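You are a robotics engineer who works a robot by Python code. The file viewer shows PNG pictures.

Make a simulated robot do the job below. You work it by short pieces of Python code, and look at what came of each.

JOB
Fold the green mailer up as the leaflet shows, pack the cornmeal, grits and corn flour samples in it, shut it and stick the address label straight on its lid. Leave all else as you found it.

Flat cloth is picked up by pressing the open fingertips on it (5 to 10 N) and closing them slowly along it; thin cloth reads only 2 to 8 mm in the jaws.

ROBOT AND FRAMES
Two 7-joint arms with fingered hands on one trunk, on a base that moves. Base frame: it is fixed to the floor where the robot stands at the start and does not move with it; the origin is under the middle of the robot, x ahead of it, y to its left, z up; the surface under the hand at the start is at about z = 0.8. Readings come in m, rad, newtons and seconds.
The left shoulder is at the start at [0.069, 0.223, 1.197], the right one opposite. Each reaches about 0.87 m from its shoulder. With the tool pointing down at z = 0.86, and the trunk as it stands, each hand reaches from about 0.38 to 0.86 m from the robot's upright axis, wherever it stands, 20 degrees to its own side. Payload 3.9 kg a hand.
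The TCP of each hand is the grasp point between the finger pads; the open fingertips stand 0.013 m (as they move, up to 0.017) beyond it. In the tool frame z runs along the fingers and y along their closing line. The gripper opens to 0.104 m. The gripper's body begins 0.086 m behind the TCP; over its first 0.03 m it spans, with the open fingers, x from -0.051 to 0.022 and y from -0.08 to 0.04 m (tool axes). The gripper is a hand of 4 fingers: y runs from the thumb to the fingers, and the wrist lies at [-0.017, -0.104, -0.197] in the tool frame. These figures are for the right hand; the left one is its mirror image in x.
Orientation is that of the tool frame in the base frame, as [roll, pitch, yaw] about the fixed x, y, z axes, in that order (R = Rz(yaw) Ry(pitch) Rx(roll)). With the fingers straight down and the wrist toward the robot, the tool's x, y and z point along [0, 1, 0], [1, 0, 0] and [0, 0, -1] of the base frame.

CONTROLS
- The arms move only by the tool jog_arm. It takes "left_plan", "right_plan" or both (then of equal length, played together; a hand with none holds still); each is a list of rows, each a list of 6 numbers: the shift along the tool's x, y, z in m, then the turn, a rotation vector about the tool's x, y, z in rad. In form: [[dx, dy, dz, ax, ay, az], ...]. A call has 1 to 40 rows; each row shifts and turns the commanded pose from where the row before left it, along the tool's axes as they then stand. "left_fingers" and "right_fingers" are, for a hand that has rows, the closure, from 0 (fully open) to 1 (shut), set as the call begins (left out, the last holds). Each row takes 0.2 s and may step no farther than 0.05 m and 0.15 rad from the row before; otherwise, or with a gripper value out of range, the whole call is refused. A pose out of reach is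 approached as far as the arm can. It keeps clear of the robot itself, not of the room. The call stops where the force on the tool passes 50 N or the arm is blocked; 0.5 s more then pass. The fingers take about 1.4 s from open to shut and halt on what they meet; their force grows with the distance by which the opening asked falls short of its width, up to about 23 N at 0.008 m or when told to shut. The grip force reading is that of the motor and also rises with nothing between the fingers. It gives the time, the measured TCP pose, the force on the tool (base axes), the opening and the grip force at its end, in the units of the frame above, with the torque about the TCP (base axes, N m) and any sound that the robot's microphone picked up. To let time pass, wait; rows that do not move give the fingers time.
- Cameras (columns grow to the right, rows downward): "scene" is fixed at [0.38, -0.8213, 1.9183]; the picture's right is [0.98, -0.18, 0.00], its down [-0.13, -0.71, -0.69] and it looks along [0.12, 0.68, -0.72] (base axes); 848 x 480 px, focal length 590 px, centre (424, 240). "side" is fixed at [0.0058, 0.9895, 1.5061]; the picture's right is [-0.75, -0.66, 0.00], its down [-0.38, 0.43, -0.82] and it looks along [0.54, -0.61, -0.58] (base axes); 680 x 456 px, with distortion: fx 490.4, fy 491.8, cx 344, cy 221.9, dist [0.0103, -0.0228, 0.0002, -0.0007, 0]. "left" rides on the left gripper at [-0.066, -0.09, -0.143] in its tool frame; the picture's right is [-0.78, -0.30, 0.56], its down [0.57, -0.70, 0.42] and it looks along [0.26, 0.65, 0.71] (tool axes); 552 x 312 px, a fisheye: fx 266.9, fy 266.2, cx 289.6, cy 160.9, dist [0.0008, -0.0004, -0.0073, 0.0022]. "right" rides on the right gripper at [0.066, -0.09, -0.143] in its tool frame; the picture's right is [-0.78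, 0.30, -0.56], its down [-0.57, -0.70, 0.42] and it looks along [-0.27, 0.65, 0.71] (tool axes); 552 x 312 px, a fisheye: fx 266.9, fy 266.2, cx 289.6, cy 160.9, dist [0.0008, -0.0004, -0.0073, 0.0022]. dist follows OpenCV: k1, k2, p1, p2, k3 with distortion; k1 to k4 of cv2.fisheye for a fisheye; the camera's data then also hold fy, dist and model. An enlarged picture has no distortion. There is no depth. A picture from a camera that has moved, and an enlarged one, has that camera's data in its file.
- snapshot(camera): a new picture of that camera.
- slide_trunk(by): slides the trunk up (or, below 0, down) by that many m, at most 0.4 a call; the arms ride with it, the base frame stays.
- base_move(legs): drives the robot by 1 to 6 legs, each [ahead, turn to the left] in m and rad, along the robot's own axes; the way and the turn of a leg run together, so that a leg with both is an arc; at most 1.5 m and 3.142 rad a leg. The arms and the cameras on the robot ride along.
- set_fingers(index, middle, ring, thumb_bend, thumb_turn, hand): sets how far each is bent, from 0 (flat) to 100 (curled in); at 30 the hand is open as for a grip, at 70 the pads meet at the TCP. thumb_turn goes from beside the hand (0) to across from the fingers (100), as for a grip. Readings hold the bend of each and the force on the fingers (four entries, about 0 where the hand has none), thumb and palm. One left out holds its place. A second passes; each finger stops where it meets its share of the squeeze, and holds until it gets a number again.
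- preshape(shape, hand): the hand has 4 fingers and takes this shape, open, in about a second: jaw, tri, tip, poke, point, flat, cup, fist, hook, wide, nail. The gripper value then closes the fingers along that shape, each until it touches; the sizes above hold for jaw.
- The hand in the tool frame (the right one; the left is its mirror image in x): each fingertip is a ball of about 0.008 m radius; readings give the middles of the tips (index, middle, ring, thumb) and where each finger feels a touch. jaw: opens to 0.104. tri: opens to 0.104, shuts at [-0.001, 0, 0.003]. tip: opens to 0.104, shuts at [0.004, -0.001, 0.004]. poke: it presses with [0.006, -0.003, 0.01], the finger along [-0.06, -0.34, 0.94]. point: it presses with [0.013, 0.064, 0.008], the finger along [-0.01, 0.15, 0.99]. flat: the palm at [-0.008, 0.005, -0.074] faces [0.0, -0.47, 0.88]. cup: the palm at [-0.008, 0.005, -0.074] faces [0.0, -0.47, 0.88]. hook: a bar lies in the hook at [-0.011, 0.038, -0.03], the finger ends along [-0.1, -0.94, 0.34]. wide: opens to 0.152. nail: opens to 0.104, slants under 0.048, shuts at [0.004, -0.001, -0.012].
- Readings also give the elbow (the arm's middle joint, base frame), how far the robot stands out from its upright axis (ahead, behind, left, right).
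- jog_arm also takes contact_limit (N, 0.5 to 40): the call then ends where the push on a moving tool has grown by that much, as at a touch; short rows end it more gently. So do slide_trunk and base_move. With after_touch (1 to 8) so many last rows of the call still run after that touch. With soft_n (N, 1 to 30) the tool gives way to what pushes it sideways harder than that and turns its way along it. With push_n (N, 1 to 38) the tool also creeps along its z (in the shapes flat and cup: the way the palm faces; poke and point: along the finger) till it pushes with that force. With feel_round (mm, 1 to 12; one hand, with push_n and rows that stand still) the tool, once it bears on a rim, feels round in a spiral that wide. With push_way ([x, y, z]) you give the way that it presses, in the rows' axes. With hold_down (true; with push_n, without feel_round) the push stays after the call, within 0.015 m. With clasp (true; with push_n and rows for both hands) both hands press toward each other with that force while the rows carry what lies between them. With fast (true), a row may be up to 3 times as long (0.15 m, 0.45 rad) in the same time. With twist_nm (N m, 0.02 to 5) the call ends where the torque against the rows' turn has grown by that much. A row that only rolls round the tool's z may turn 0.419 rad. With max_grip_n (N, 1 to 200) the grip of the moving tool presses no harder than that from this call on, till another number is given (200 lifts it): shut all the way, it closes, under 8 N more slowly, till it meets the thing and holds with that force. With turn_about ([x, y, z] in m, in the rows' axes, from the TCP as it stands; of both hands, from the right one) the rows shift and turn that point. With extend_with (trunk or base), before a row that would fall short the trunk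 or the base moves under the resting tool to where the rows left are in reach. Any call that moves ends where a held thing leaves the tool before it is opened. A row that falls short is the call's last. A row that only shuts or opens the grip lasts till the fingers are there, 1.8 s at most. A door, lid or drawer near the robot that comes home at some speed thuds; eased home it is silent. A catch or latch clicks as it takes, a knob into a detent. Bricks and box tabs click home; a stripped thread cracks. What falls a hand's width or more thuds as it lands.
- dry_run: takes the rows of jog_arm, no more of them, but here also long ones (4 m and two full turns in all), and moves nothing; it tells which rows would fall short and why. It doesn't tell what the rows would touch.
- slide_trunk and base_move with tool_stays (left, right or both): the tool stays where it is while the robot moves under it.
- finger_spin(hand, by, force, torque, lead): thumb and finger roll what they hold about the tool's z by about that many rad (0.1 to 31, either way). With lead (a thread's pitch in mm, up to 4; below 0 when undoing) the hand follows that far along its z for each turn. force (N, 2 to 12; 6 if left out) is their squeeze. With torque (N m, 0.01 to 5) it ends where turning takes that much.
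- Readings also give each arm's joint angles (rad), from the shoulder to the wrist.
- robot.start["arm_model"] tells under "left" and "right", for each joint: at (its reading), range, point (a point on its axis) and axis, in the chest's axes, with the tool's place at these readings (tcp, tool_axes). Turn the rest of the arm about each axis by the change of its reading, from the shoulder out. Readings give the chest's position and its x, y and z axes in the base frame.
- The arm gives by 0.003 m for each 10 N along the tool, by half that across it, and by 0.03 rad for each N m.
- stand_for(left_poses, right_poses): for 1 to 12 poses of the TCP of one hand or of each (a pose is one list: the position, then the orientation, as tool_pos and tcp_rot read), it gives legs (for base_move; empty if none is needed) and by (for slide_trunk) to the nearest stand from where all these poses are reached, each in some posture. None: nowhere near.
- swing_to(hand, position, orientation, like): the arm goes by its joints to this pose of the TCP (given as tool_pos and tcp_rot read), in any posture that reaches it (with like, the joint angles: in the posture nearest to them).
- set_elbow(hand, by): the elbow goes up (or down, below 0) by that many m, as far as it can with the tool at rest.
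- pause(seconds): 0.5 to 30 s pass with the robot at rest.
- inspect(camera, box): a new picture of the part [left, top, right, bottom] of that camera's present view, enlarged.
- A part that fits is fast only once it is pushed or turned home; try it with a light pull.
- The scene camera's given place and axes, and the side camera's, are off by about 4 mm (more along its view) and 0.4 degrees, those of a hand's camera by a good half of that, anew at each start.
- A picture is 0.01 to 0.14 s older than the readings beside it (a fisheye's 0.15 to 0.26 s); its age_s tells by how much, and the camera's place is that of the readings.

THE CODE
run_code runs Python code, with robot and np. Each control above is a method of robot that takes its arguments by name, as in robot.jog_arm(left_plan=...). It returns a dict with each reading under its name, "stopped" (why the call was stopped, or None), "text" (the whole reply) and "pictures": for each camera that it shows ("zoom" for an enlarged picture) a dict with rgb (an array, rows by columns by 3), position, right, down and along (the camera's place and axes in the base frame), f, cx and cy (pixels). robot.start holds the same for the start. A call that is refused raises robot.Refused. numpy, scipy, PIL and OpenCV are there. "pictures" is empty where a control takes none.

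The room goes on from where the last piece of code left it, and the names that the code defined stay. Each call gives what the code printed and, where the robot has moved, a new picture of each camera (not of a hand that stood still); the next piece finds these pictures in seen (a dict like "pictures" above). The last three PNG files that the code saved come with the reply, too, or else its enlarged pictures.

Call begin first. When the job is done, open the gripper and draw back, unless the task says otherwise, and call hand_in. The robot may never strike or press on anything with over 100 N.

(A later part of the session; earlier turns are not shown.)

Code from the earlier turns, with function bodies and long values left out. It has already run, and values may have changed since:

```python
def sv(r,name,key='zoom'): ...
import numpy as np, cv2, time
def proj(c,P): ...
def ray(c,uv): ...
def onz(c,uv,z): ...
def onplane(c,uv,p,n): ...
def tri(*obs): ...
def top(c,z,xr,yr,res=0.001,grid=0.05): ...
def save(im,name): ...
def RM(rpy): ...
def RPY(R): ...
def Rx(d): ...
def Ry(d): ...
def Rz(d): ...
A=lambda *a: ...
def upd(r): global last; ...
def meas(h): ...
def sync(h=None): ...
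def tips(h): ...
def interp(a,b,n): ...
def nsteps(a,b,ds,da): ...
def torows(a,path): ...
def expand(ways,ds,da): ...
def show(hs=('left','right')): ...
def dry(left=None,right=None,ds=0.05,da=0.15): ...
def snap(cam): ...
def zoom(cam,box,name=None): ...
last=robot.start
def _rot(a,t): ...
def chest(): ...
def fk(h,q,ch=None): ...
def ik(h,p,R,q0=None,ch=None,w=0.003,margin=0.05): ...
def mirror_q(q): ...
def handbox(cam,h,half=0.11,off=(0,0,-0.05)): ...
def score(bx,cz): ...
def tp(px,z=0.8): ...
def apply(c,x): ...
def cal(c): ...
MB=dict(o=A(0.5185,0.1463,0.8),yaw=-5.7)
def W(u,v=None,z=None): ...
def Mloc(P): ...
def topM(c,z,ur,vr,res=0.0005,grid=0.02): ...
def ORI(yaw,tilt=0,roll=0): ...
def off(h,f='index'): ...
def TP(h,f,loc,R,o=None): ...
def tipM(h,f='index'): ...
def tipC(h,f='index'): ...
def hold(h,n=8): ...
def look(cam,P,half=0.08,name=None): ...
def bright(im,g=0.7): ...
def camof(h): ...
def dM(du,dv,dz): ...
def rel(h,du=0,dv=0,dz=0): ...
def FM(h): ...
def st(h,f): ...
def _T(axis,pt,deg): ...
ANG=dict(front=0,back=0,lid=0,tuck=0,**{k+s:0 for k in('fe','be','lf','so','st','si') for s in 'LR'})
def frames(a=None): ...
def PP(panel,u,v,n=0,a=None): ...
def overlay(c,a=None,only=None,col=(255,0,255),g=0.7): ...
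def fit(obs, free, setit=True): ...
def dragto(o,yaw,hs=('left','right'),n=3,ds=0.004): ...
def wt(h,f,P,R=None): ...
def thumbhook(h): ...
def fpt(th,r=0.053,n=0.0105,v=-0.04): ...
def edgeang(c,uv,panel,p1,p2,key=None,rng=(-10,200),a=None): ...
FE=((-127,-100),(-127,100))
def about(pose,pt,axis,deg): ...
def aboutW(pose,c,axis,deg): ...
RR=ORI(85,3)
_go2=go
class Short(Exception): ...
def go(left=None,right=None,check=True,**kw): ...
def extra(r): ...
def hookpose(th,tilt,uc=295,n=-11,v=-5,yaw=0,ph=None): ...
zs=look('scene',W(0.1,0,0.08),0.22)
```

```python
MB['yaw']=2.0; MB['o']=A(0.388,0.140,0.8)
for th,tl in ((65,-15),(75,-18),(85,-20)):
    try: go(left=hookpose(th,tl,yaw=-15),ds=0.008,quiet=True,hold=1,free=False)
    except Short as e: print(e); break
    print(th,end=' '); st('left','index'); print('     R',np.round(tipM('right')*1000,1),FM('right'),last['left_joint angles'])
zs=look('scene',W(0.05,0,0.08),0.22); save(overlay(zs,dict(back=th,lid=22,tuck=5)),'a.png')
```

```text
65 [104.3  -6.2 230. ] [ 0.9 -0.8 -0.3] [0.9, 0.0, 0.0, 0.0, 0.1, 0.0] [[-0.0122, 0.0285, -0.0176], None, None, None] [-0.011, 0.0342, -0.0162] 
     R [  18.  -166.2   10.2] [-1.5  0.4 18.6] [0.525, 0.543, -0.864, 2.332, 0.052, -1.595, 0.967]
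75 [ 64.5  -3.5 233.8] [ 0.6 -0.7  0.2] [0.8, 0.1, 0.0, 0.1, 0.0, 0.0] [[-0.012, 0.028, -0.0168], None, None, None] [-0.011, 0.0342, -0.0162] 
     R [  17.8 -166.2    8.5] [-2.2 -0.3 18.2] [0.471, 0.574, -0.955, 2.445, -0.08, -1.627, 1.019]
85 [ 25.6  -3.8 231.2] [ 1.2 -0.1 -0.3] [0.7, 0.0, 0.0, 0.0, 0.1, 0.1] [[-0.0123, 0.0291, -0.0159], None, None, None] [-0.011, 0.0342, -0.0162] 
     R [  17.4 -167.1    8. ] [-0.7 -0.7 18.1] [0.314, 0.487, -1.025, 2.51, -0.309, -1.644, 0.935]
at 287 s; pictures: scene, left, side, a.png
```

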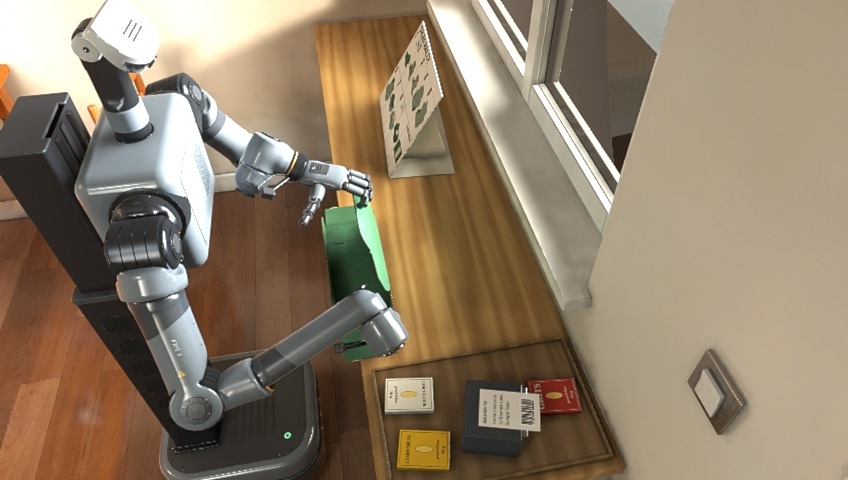

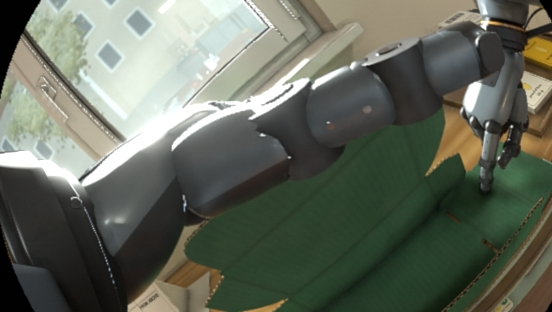

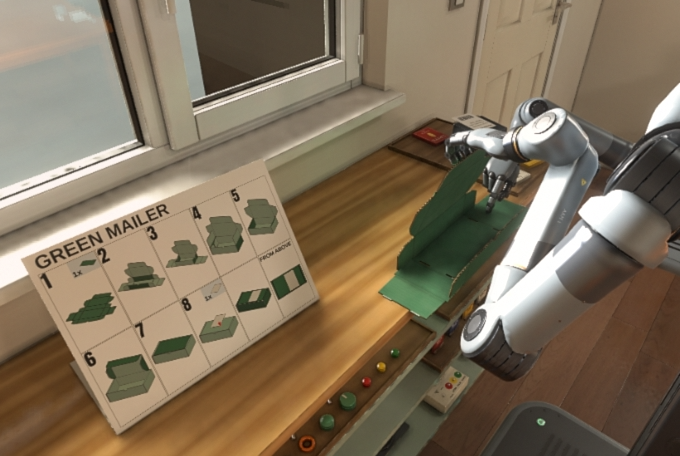

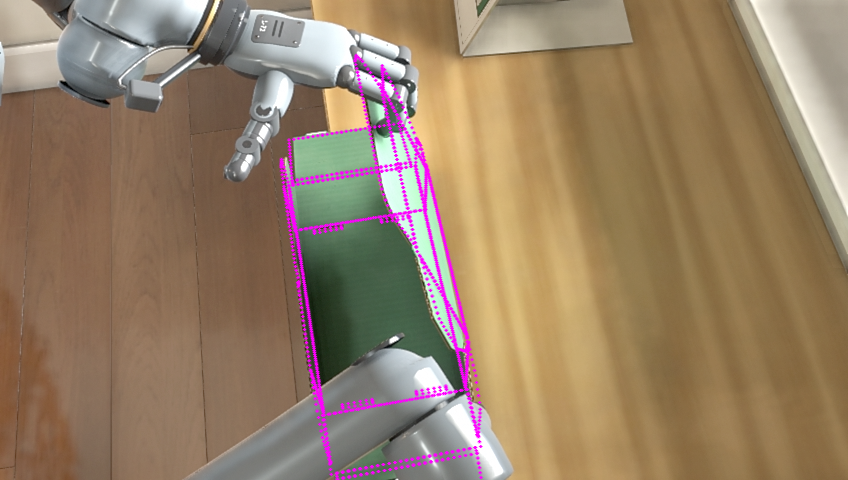

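```python
for bx in (-0.13,-0.16,-0.19):
    ch=(A(bx,0.146,1.197),np.eye(3))
    print(bx,[float(np.round(ik('left',*hookpose(th,tl,yaw=-25,uc=288),last['left_joint angles'],ch,margin=0.1)[1],3)) for th,tl in ((85,-20),(100,-20),(115,-20),(128,-20))],ik('right',*meas('right'),None,ch,margin=0.1))
r=upd(robot.base_move(legs=[[-0.14,0]],tool_stays='both')); print(extra(r),r['robot x, y, heading']); show()
st('left','index'); st('right','index'); print(last['left_joint angles'],last['right_joint angles'])
```

```text
-0.13 [0.0, 0.0, 0.001, 0.001] (array([ 0.3496,  0.5197, -0.1365,  1.5845,  1.1691, -1.5897, -1.128 ]), 3.7094954263597816e-05)
-0.16 [0.0, 0.0, 0.0, 0.0] (array([ 0.4555,  0.5045, -0.1554,  1.4363,  1.1684, -1.5757, -1.1694]), 5.587142283562999e-05)
-0.19 [0.0, 0.0, 0.0, 0.0] (array([ 0.5703,  0.4864, -0.1754,  1.2655,  1.1688, -1.5556, -1.2226]), 8.453028199079385e-05)
 [-0.1612, 0.1447, 0.001]
  left p [0.3903 0.1515 1.004 ] err mm [-1.5 -1.2  3.5] 0.2deg F [1.7, 0.1, 0.1] ff [0.5, 0.0, 0.0, 0.1, 0.0, 0.0] gap 0.1303
  right p [ 0.4172 -0.0899  0.8098] err mm [0.5 2.8 0.2] 0.5deg F [-3.0, -1.1, 17.9] ff [17.7, 0.0, 0.0, 0.0, 0.1, 0.1] gap 0.0961
[ 26.1  -5.  230.3] [1.7 0.  0.1] [0.5, 0.0, 0.0, 0.1, 0.0, 0.0] [[-0.0125, 0.028, -0.0156], None, None, None] [-0.0097, 0.0343, -0.0154] 
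[  16.8 -167.6    8.8] [-3.  -1.  17.9] [17.7, 0.0, 0.0, 0.0, 0.1, 0.1] [[0.0163, 0.068, 0.0057], None, None, None] [0.0133, 0.0619, 0.0001] 
[0.506, 0.436, -0.773, 2.143, -0.026, -1.422, 0.848] [0.487, 0.513, -0.182, 1.4, 1.182, -1.566, -1.176]
at 291 s; pictures: scene, right, side
```

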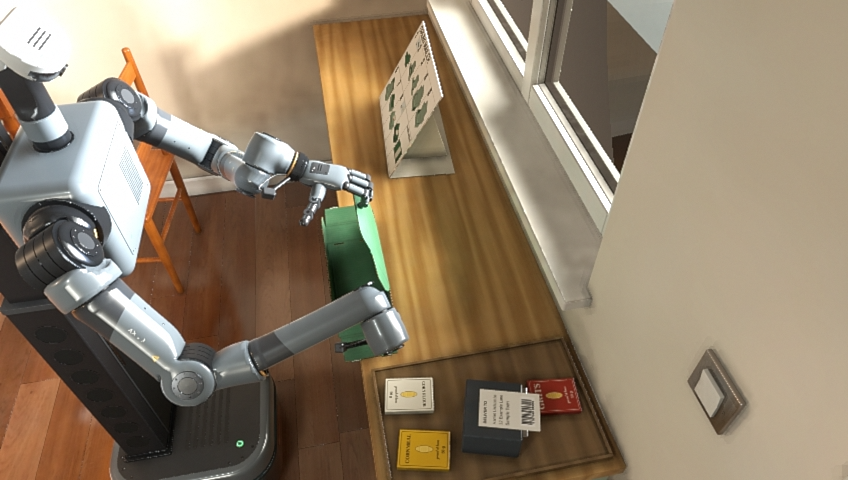

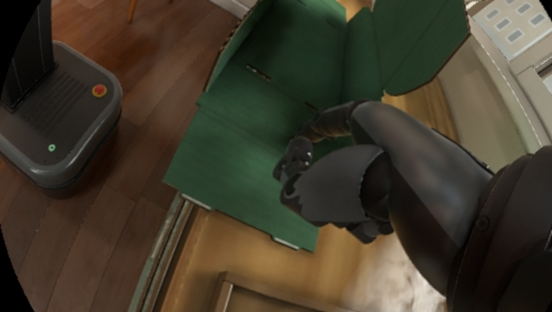

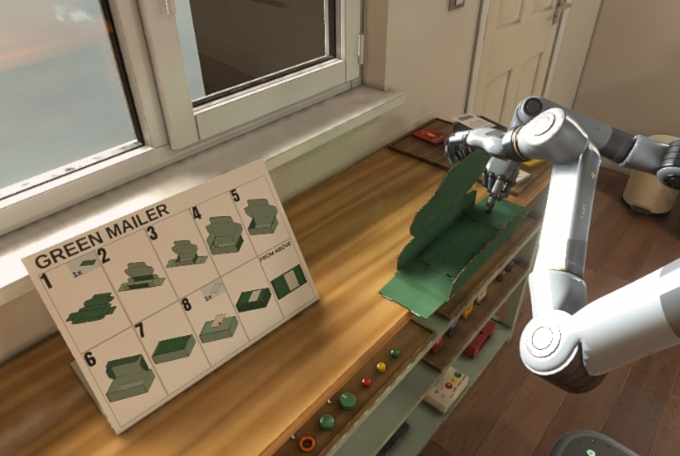

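```python
for th,tl in ((95,-20),(105,-20),(113,-20),(120,-20)):
    go(left=hookpose(th,tl,yaw=-15,uc=291),ds=0.008,quiet=True,hold=1,free=False)
    print(th,end=' '); st('left','index'); print('     R',np.round(tipM('right')*1000,1),FM('right'),last['right_finger forces'])
zs=look('scene',W(0.0,0,0.08),0.2); save(overlay(zs,dict(back=th,lid=22,tuck=5)),'a.png')
zd=look('side',W(0.0,0.1,0.06),0.14); save(overlay(zd,dict(back=th,lid=22,tuck=5)),'b.png')
```

```text
95 [ -9.8  -6.  217.2] [0.5 0.5 0.3] [0.7, 0.0, 0.0, 0.1, 0.1, 0.0] [[-0.0116, 0.0277, -0.0147], None, None, None] [-0.0097, 0.0343, -0.0154] 
     R [  17.7 -166.2    9.1] [-3.4 -3.3 17.2] [17.3, 0.1, 0.1, 0.0, 0.0, 0.0]
105 [-45.8  -6.1 201.7] [ 1.2 -0.5  0.3] [0.7, 0.1, 0.1, 0.0, 0.0, 0.0] [[-0.0144, 0.0284, -0.0089], None, None, None] [-0.0097, 0.0343, -0.0154] 
     R [  17.8 -166.4    9. ] [-2.4 -1.2 17.2] [17.2, 0.0, 0.0, 0.0, 0.1, 0.1]
113 [-72.2  -6.7 184.1] [ 0.6 -0.3  0.6] [0.9, 0.0, 0.0, 0.0, 0.0, 0.0] [[-0.014, 0.0311, -0.0079], None, None, None] [-0.0097, 0.0343, -0.0154] 
     R [  17.9 -166.2    9.3] [-3.5 -1.7 17.7] [17.4, 0.0, 0.0, 0.1, 0.1, 0.1]
120 [-91.   -5.4 165.3] [-0.6  0.4  1.5] [0.9, 0.0, 0.0, 0.1, 0.0, 0.1] [[-0.0142, 0.029, -0.0076], None, None, None] [-0.0097, 0.0343, -0.0154] 
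     R [  17.1 -167.5    9.4] [-3.2 -0.7 16.8] [16.9, 0.0, 0.0, 0.0, 0.0, 0.1]
at 297 s; pictures: scene, left, side, a.png, b.png
```

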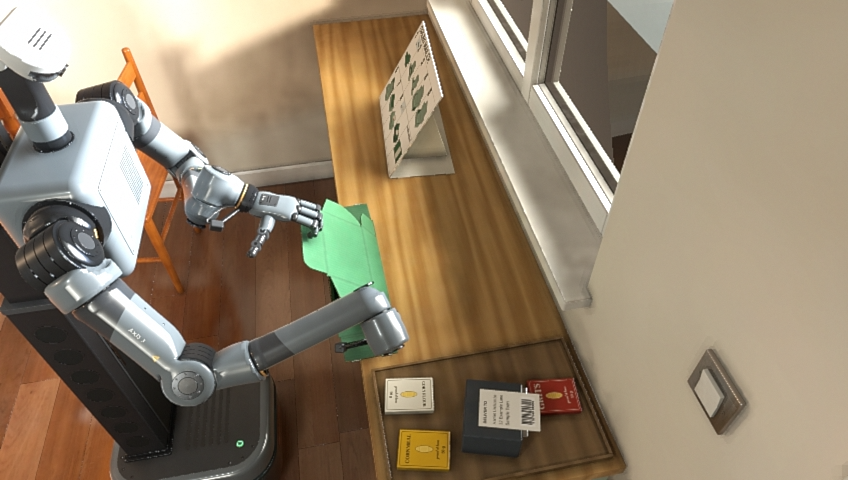

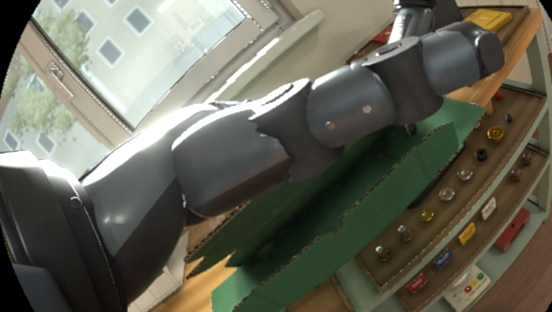

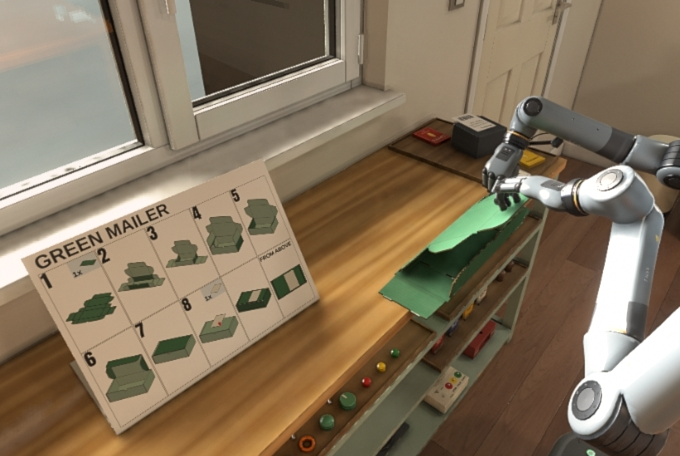

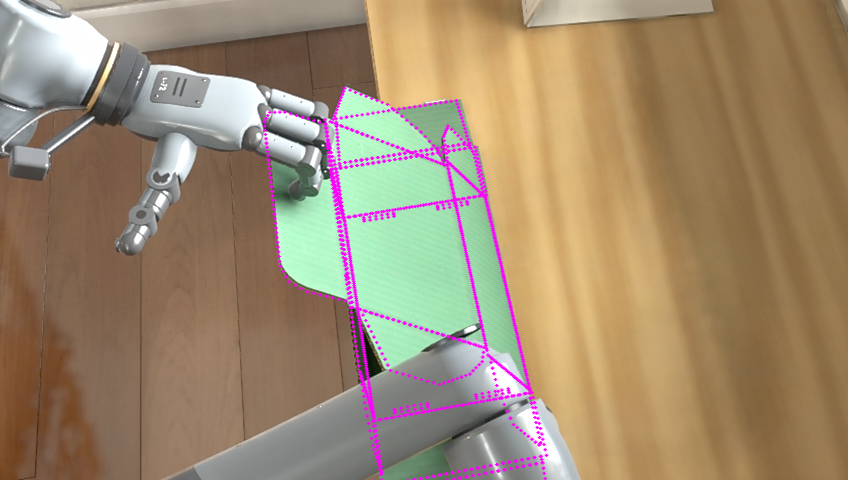

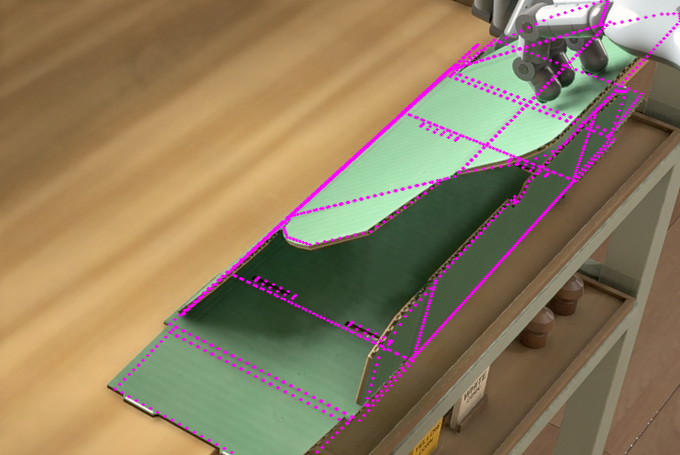

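```python
go(left=hookpose(126,-20,yaw=-15,uc=291),ds=0.006,quiet=True,hold=3,free=False); st('left','index')
go(left=[hookpose(th,-20,yaw=-15,uc=292,ph=ph) for th,ph in ((118,19),(110,15),(102,10),(94,5),(86,2),(80,0),(74,0))],ds=0.008,quiet=True,hold=3,free=False); st('left','index')
zs=look('scene',W(0.05,0,0.1),0.2); save(overlay(zs,dict(back=88,lid=0,tuck=0)),'a.png')
zd=look('side',W(0.03,0.1,0.11),0.17); save(overlay(zd,dict(back=88,lid=0,tuck=0)),'b.png')
```

```text
[-108.9   -7.7  149.2] [ 0.7 -0.9  1.3] [0.8, 0.0, 0.0, 0.1, 0.0, 0.0] [[-0.0143, 0.0304, -0.0078], None, None, None] [-0.0109, 0.0338, -0.0162] 
[139.3  -6.6 220.6] [-0.9 -0.1  1.2] [0.1, 0.0, 0.0, 0.0, 0.1, 0.0] None [-0.0101, 0.0346, -0.0154]
at 307 s; pictures: scene, right, left, side, a.png, b.png
```

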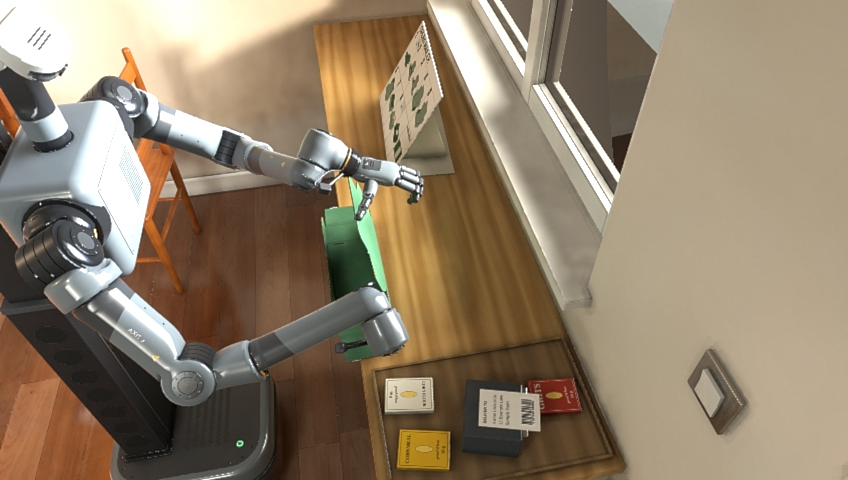

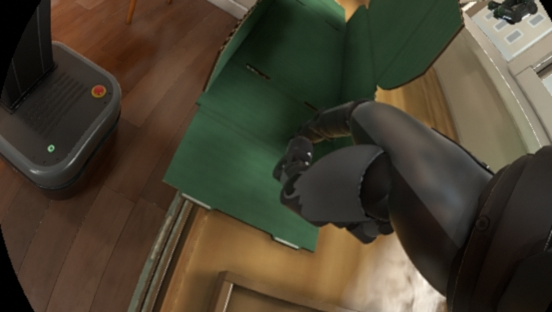

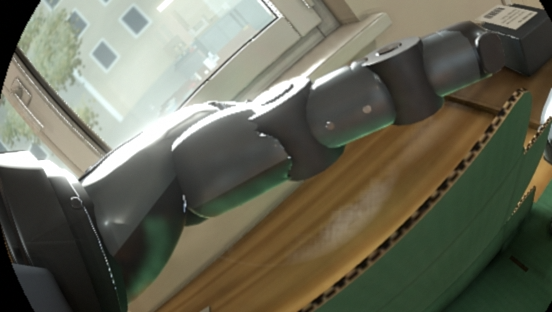

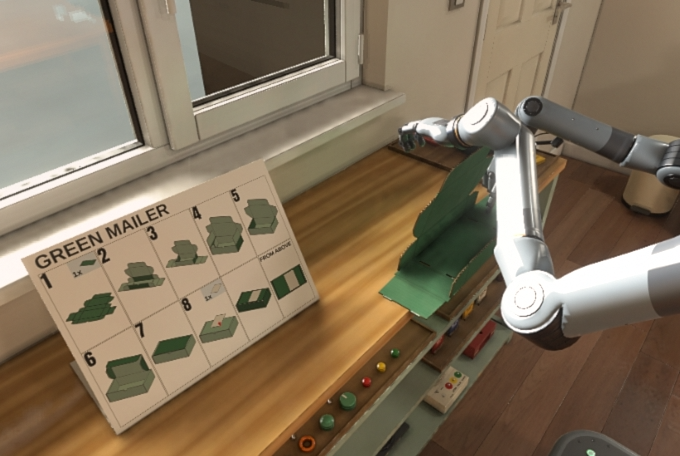

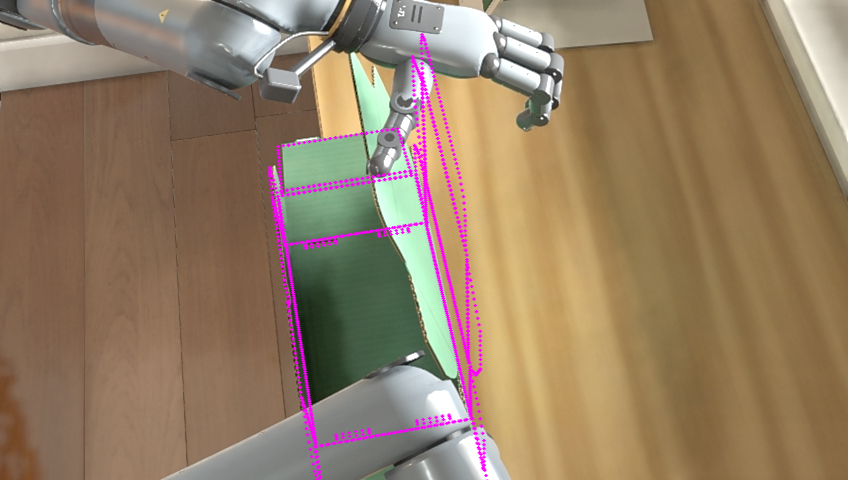

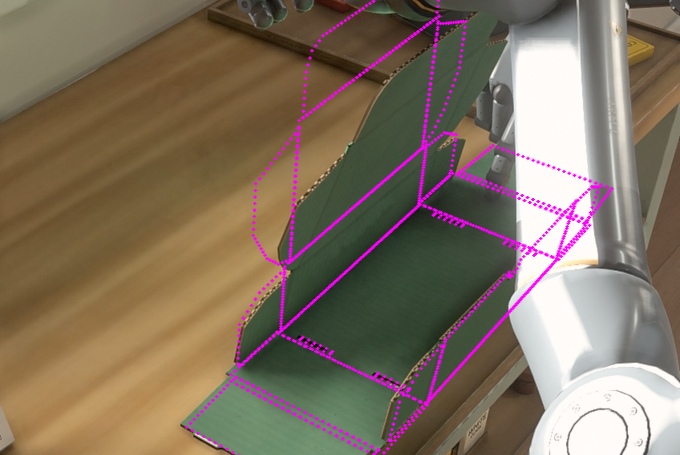

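```python
ANG.update(back=92,lid=12,tuck=2,front=84)
fit([(zd,(300,208),'lfL',226,159.5),(zd,(350,146),'lid',252,105.5),(zd,(245,324),'beL',109,172.5),(zd,(288,271),'back',127.5,112.5),(zd,(316,346),'base',33.5,109.5),(zd,(387,383),'base',-33.5,109.5),(zd,(181,424),'siL',58,247),(zd,(390,397),'feL',-109,172.5),
 (zs,(283,146),'siL',-58,247),(zs,(321,242),'base',-33.5,109.5),(zs,(412,273),'lid',252,-105.5),(zs,(376,203),'tuck',309,-80.5),(zd,(383,88),'tuck',309,80.5)],['x','y','yaw','back','lid','tuck','front'])
save(overlay(zs),'a.png'); save(overlay(zd),'b.png')
```

```text
fit {'x': 390.1, 'y': 140.9, 'yaw': 1.8, 'back': 92.9, 'lid': 13.9, 'tuck': -1.0, 'front': 91.3} res mm [ 2.5  1.1  3.8  2.5  3.   2.   1.4  0.8  2.7  1.6  4.5  4.6 14.7]
at 307 s; pictures: a.png, b.png
```

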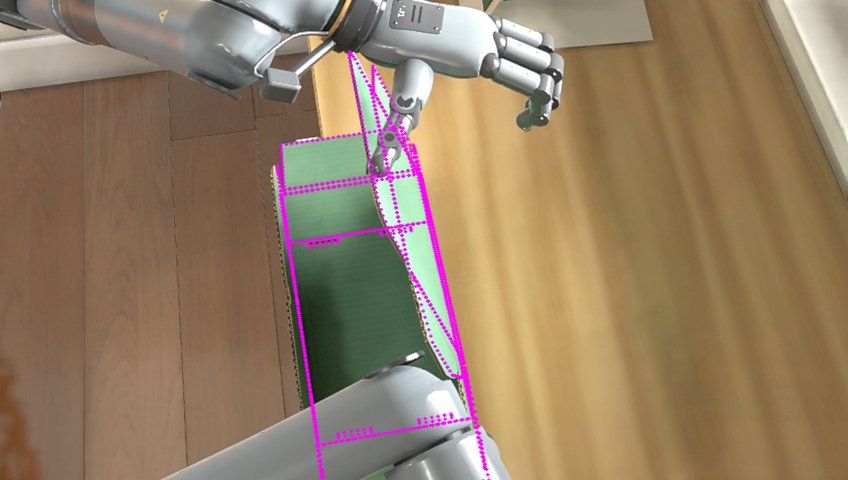

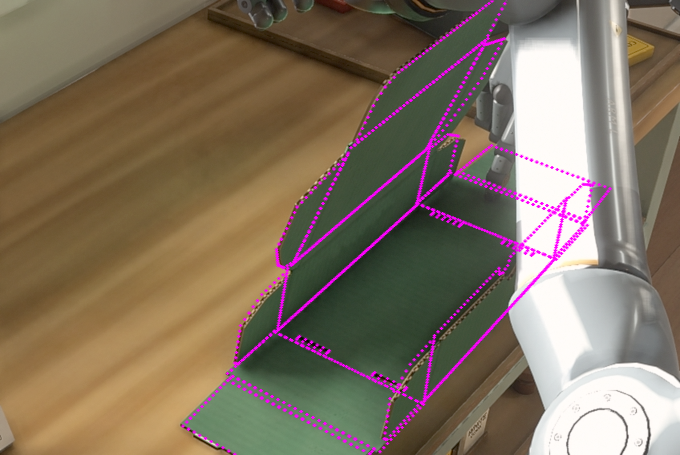

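```python
ANG.update(back=93,lid=13.5,tuck=0,front=84); MB['o']=A(0.389,0.1407,0.8); MB['yaw']=1.9
go(left=rel('left',0,0,0.06),quiet=True)
go(left=(W(-0.13,0.04,0.27),ORI(-15,-20)))
upd(robot.preshape(shape='point',hand='left')); upd(robot.pause(seconds=1.2)); print(last['left_fingertips'])
def lidpush(th,ph,tilt=-25,uc=280,n=9,v=10,yaw=-15,h='left'):
    return TP(h,'index',PP('tuck',uc,v,n,a=dict(back=th,lid=ph,tuck=0)),ORI(yaw,tilt))
go(left=lidpush(98,14))
for th,ph in ((90,12),(82,9),(74,6),(66,3),(60,0)):
    go(left=lidpush(th,ph),ds=0.008,quiet=True,hold=1,free=False); print(th,end=' '); st('left','index')
zd1=look('side',W(0.06,0.1,0.11),0.17); save(overlay(zd1,dict(back=60,lid=0,tuck=0)),'a.png')
go(left=[lidpush(th,ph) for th,ph in ((70,3),(80,7),(90,11),(100,14))],ds=0.008,quiet=True,hold=2,free=False)
zs=look('scene',W(0.05,0,0.1),0.2); save(overlay(zs),'b.png')
zd=look('side',W(0.03,0.1,0.11),0.17); save(overlay(zd),'c.png')
```

```text
left p [0.2572 0.1762 1.0692] err mm [-0.5 -0.2 -0.8] 0.3deg F [-0.4, 1.0, -0.5] ff [0.0, 0.0, 0.1, 0.0, 0.1, 0.0] gap 0.1297
[[-0.0132, 0.0629, -0.0002], [0.0101, -0.0068, -0.0558], [0.0298, -0.01, -0.0616], [-0.0176, 0.0296, -0.0262]]
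  left p [0.3266 0.1763 0.9734] err mm [ 0.3  0.2 -1.9] 0.2deg F [-0.9, 0.4, -0.3] ff [0.0, 0.1, 0.0, 0.1, 0.0, 0.0] gap 0.0001
90 [ 23.6   9.  211.9] [ 0.6 -0.   0.2] [0.0, 0.1, 0.1, 0.0, 0.0, 0.0] None [-0.0132, 0.0629, -0.0002] 
82 [ 62.2   9.2 215.7] [ 0.3 -0.1  0.4] [0.2, 0.1, 0.0, 0.0, 0.1, 0.1] None [-0.0132, 0.0629, -0.0002] 
74 [ 99.7   9.3 214.4] [ 0.   0.5 -0.2] [0.0, 0.0, 0.0, 0.0, 0.0, 0.0] None [-0.0132, 0.0629, -0.0002] 
66 [137.1   8.9 205. ] [-0.1  1.1 -0.2] [0.5, 0.0, 0.0, 0.1, 0.0, 0.0] [[-0.0088, 0.0706, 0.0064], None, None, None] [-0.0132, 0.0629, -0.0002] 
60 [164.3   9.4 192.3] [ 0.4 -0.2 -0.3] [0.3, 0.1, 0.0, 0.0, 0.0, 0.1] [[-0.0088, 0.0693, 0.0059], None, None, None] [-0.013, 0.062, 0.0004]
at 328 s; pictures: scene, left, side, a.png, b.png, c.png
```

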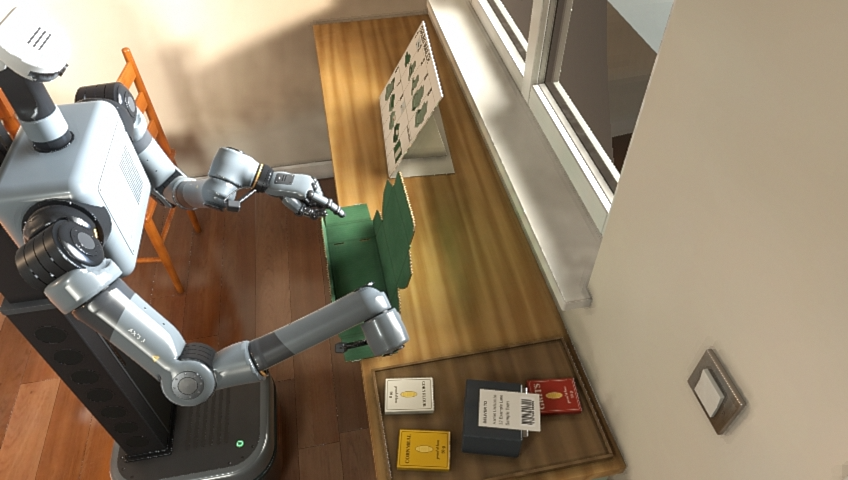

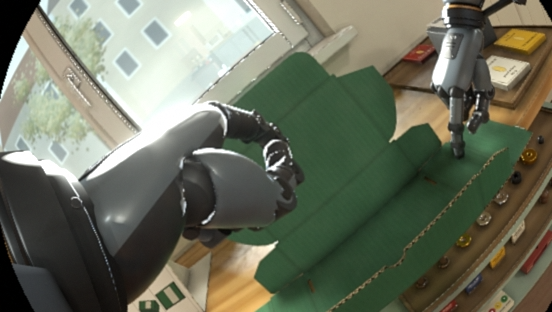

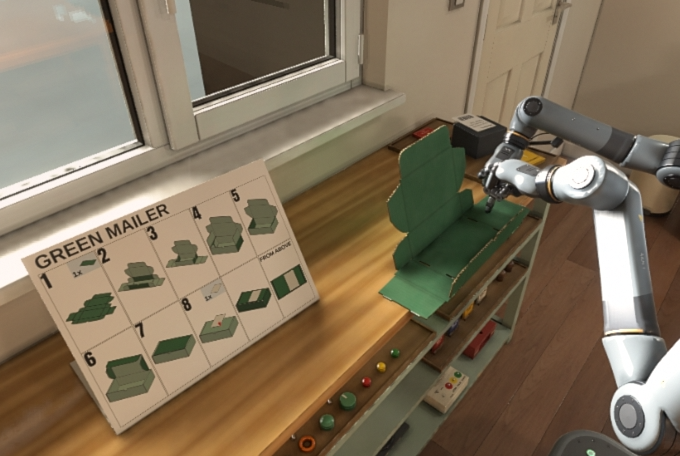

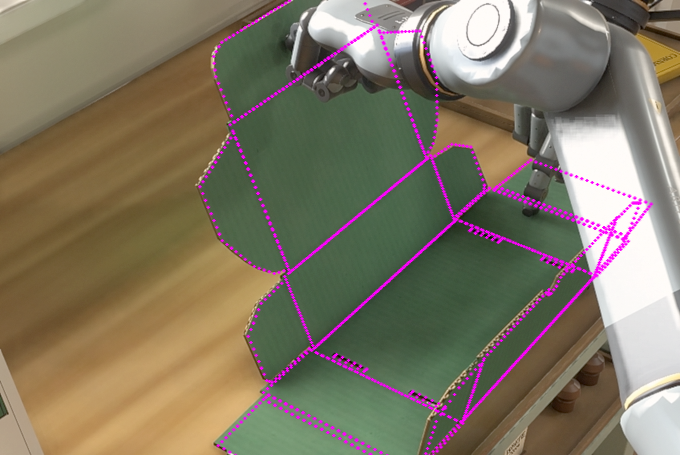

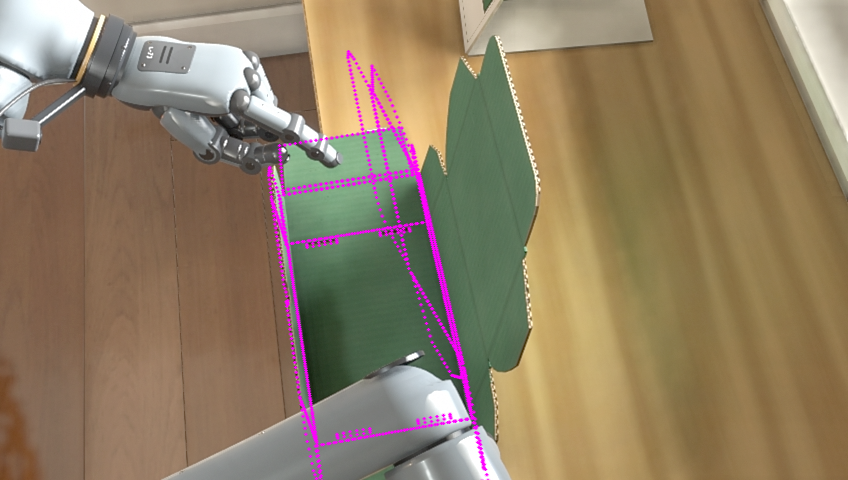

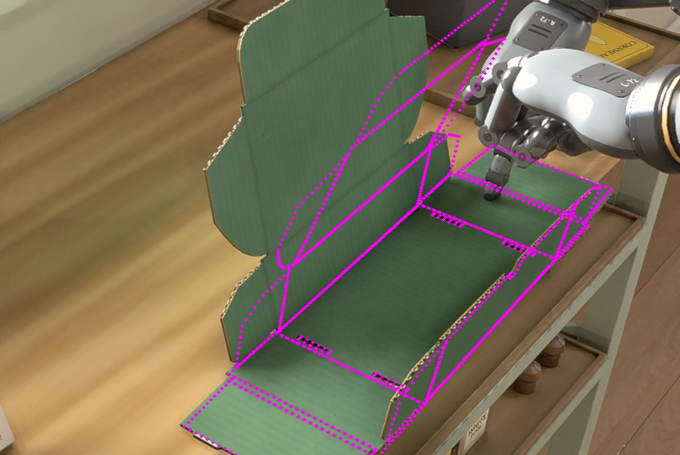

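```python
ANG.update(back=70,lid=7)
fit([(zd,(205,168),'lfL',226,159.5),(zd,(243,108),'lid',252,105.5),(zd,(221,320),'beL',109,172.5),(zd,(262,258),'back',127.5,112.5),(zd,(387,11),'lid',252,-105.5),(zd,(425,17),'lfR',226,-159.5),
 (zs,(531,327),'lfR',226,-159.5),(zs,(525,250),'lid',252,-105.5),(zs,(462,58),'lfL',226,159.5),(zs,(431,146),'beL',109,172.5)],['back','lid'])
print(edgeang(zs,(520,115),'tuck',(309,-50),(309,50),rng=(-30,30)))
print(edgeang(zd,(455,333),'front',*FE),edgeang(zs,(292,320),'front',*FE))
save(overlay(zs),'a.png'); save(overlay(zd),'b.png')
```

```text
fit {'back': 69.6, 'lid': 6.8} res mm [2.7 0.9 0.9 1.9 2.6 4.  1.4 0.9 3.9 1.8]
[-2.0]
[82.75] [86.75]
at 328 s; pictures: a.png, b.png
```

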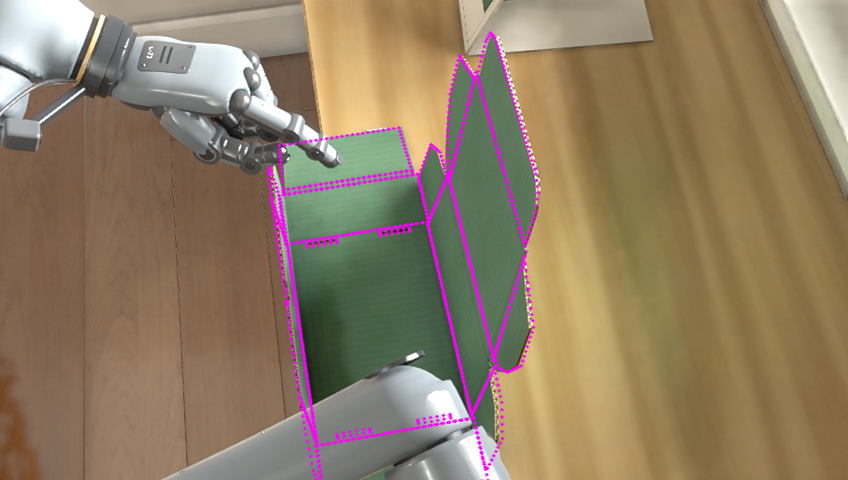

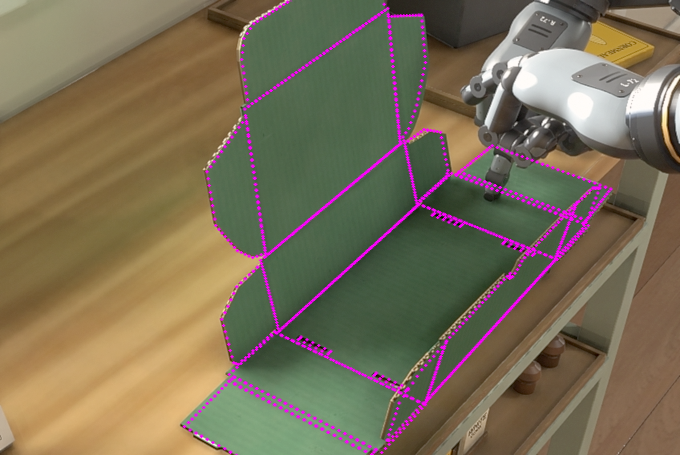

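```python
box_s=[300,160,470,345]
z0=look('scene',W(0.05,0,0.1),0.2)
upd(robot.pause(seconds=10))
z1=look('scene',W(0.05,0,0.1),0.2)
d=np.abs(z0['rgb'].astype(int)-z1['rgb'].astype(int)).max(-1)
save(np.clip(d*4,0,255).astype(np.uint8),'a.png'); save(overlay(z1),'b.png')
```

```text
at 338 s; pictures: scene, side, a.png, b.png
```

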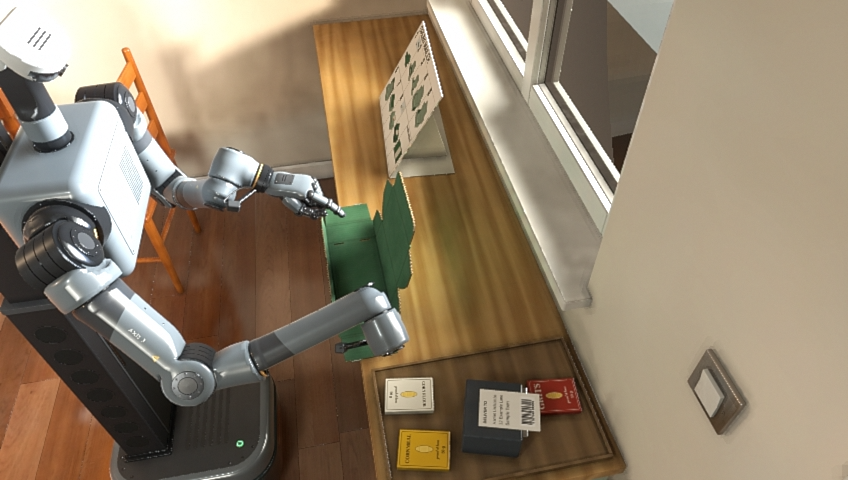

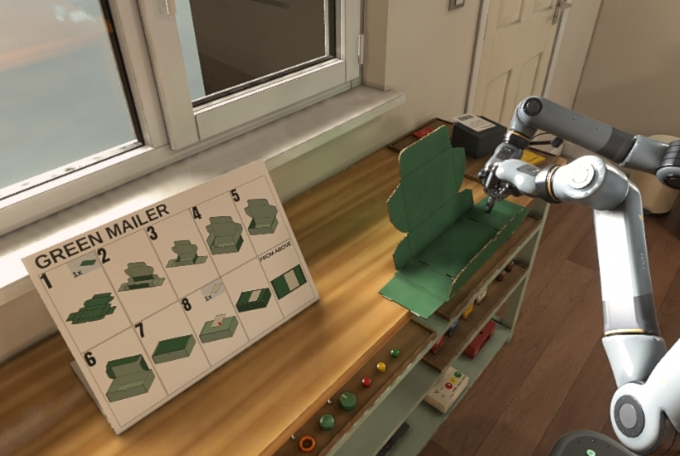

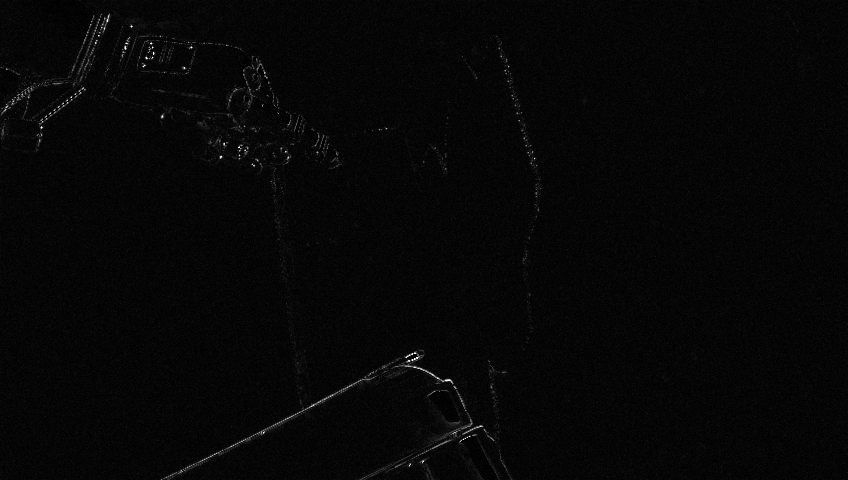

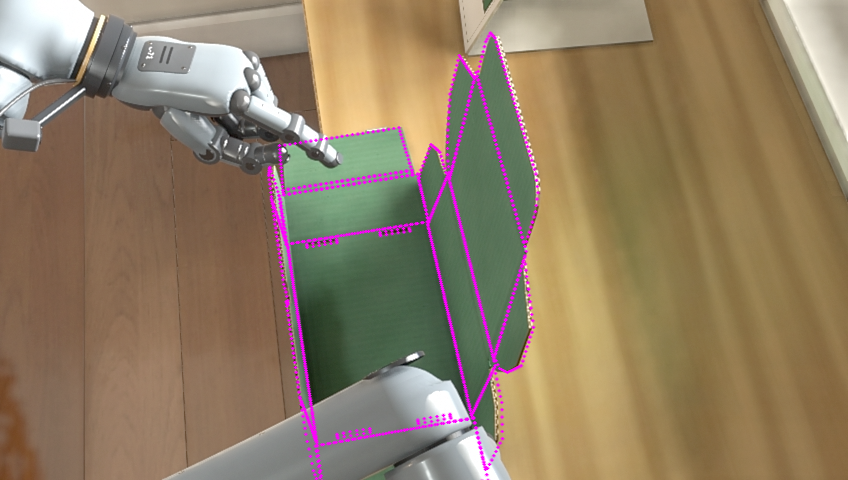

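```python
go(left=(W(-0.06,0.02,0.29),ORI(-10,-10)),quiet=True)
upd(robot.preshape(shape='hook',hand='left')); upd(robot.pause(seconds=0.8)); upd(robot.set_fingers(hand='left',thumb_bend=0,thumb_turn=0)); upd(robot.pause(seconds=0.5)); print(last['left_fingertips'])
def hp(th,ph,tilt,uc=291,n=-11,v=-5,yaw=-12): return TP('left','index',PP('tuck',uc,v,n,a=dict(back=th,lid=ph,tuck=max(0,(ph-7)/3))),ORI(yaw,tilt))
go(left=[hp(66,7,-5,uc=335),hp(66,7,-5)])
def overbend(T):
    w=[hp(th,min(22,7+(th-70)*0.35),max(-20,-5-(th-70)*0.3)) for th in list(range(76,T-3,8))+[T]]
    go(left=w,ds=0.008,quiet=True,hold=10,free=False); st('left','index'); st('right','index')
    z=look('side',W(0.0,0.1,0.06),0.14); save(overlay(z,dict(back=T,lid=22,tuck=5)),'a.png')
    w=[hp(th,max(7,min(22,7+(th-75)*0.3)),max(-20,-(th-80)*0.4)) for th in range(T-8,68,-8)]
    go(left=w,ds=0.008,quiet=True,hold=3,free=False); st('left','index')
overbend(132)
zs=look('scene',W(0.05,0,0.1),0.2); save(overlay(zs,dict(back=80)),'b.png')
zd=look('side',W(0.03,0.1,0.11),0.17); save(overlay(zd,dict(back=80)),'c.png')
```

```text
[[-0.0102, 0.034, -0.0161], [0.0115, 0.0376, -0.0106], [0.0336, 0.0318, -0.0152], [-0.1069, -0.0446, -0.0875]]
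  left p [0.508  0.157  0.9932] err mm [ 0.8  0.6 -0.2] 0.2deg F [-0.3, -0.3, 0.5] ff [0.0, 0.1, 0.0, 0.0, 0.0, 0.0] gap 0.1301
[-122.3   -3.1  127. ] [0.3 0.3 0.3] [0.8, 0.0, 0.0, 0.1, 0.0, 0.1] [[-0.0138, 0.0299, -0.0082], None, None, None] [-0.0102, 0.034, -0.0161] 
[  18.7 -166.3    8.7] [-1.2  0.7 17.4] [17.6, 0.0, 0.1, 0.0, 0.1, 0.1] [[0.0171, 0.068, 0.0064], None, None, None] [0.0129, 0.0633, -0.0006] 
[108.8  -4.  224.1] [ 0.2 -0.1 -0.6] [0.1, 0.0, 0.0, 0.0, 0.0, 0.1] None [-0.0102, 0.034, -0.0161]
at 364 s; pictures: scene, left, side, a.png, b.png, c.png
```

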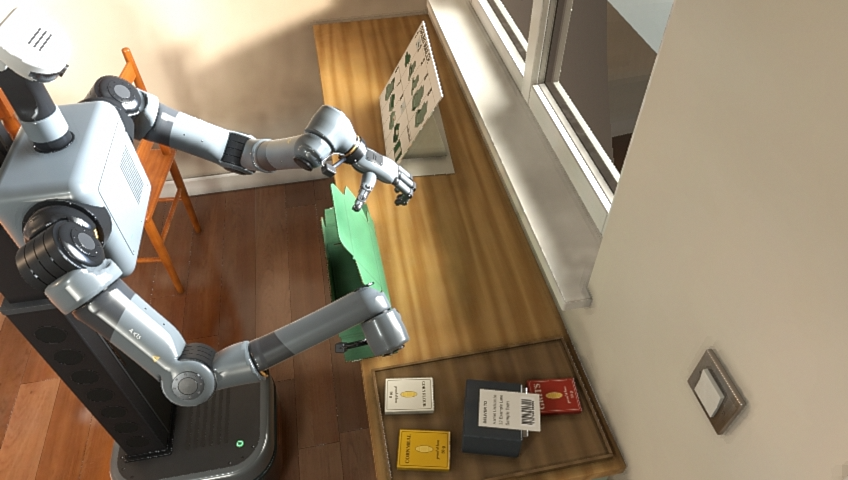

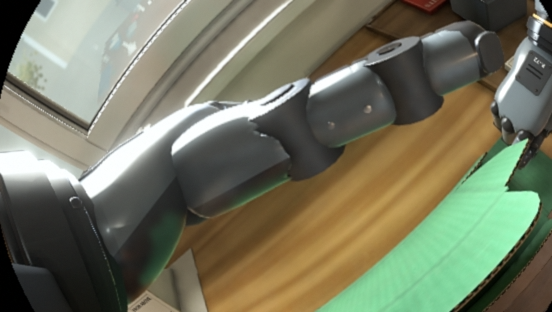

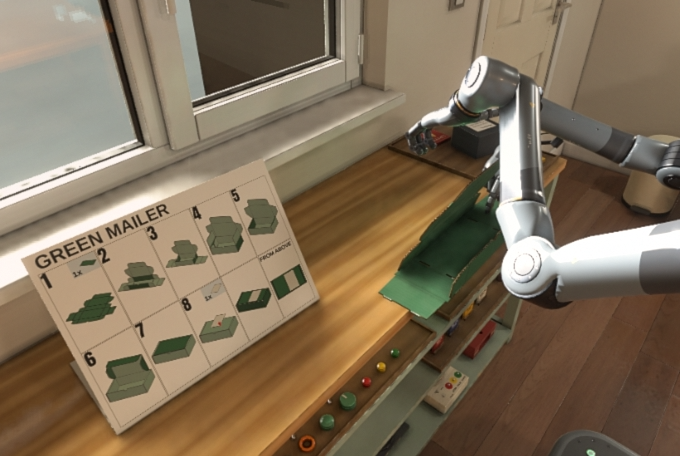

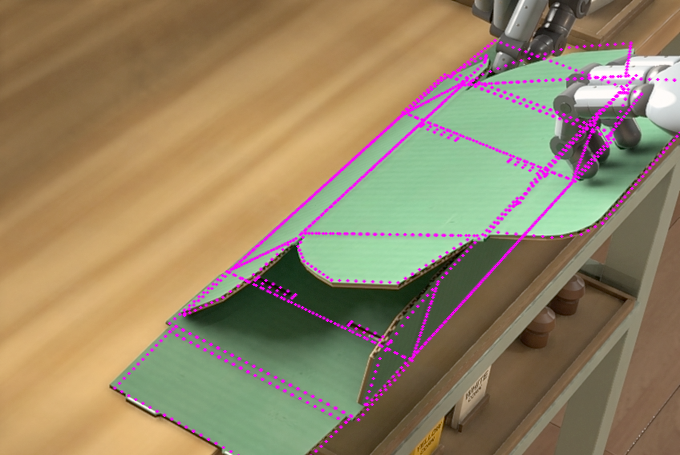

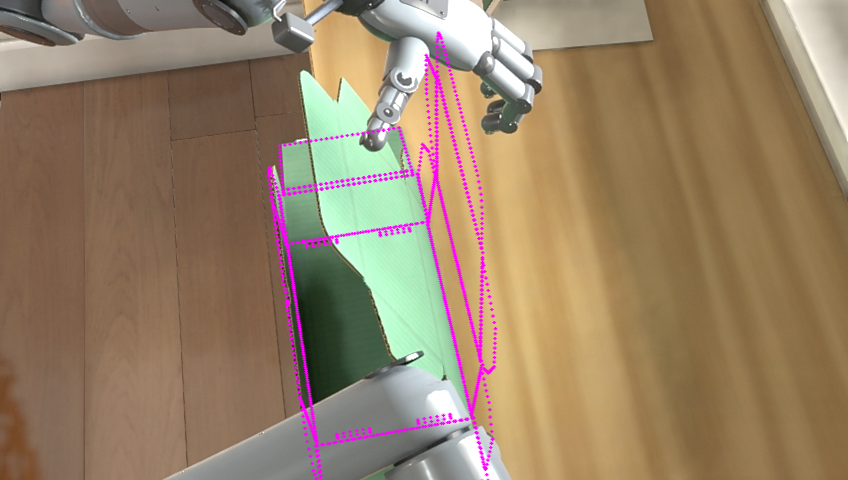

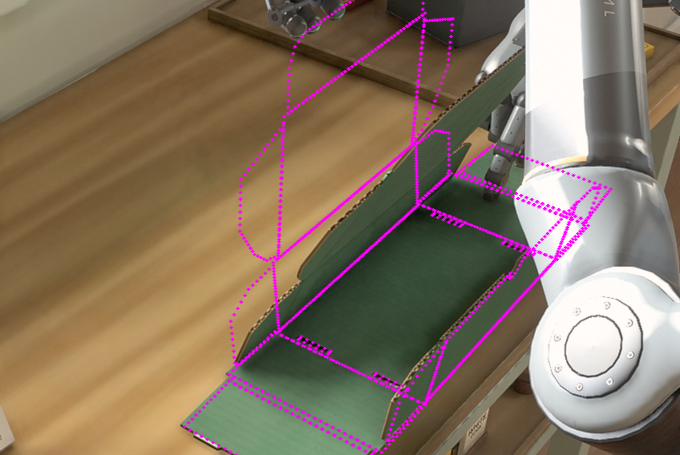

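```python
ANG.update(back=103,lid=15,tuck=0)
go(left=[rel('left',0,0,0.03),(W(-0.15,0.04,0.25),ORI(-15,-20))],quiet=True)
upd(robot.preshape(shape='point',hand='left')); upd(robot.pause(seconds=1.2))
go(left=[lidpush(112,15,uc=330),lidpush(112,15)],quiet=True)
for th,ph in ((102,12),(94,9),(86,6),(80,3),(75,0)):
    go(left=lidpush(th,ph),ds=0.008,quiet=True,hold=1,free=False); print(th,end=' '); st('left','index')
go(left=[lidpush(th,ph) for th,ph in ((85,5),(95,10),(105,14))],ds=0.008,quiet=True,hold=2,free=False)
ANG.update(back=85,lid=7)
zs=look('scene',W(0.05,0,0.1),0.2); save(overlay(zs),'b.png')
zd=look('side',W(0.03,0.1,0.11),0.17); save(overlay(zd),'c.png')
```

```text
Traceback (most recent call last):
  File "code59", line 3, in <module>
    go(left=[rel('left',0,0,0.03),(W(-0.15,0.04,0.25),ORI(-15,-20))],quiet=True)
    ~~^^^^^^^^^^^^^^^^^^^^^^^^^^^^^^^^^^^^^^^^^^^^^^^^^^^^^^^^^^^^^^^^^^^^^^^^^^
  File "code47", line 18, in go
    if 'fall short' in t: raise Short(t)
                          ^^^^^^^^^^^^^^
Short: left hand would fall short: row 2 (row 2: the arm would meet the robot's body; short by 0.011 m and 0.017 rad; the last pose is in reach with the trunk moved by -0.1 m; with extend_with the robot looks for a place from which the rows are in reach)
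left fingertips at the last pose, as now bent (base frame): [[0.261, 0.16, 1.077], [0.271, 0.179, 1.073], [0.269, 0.202, 1.075], [0.142, 0.088, 1.118]]
at 364 s; pictures: scene, side
```

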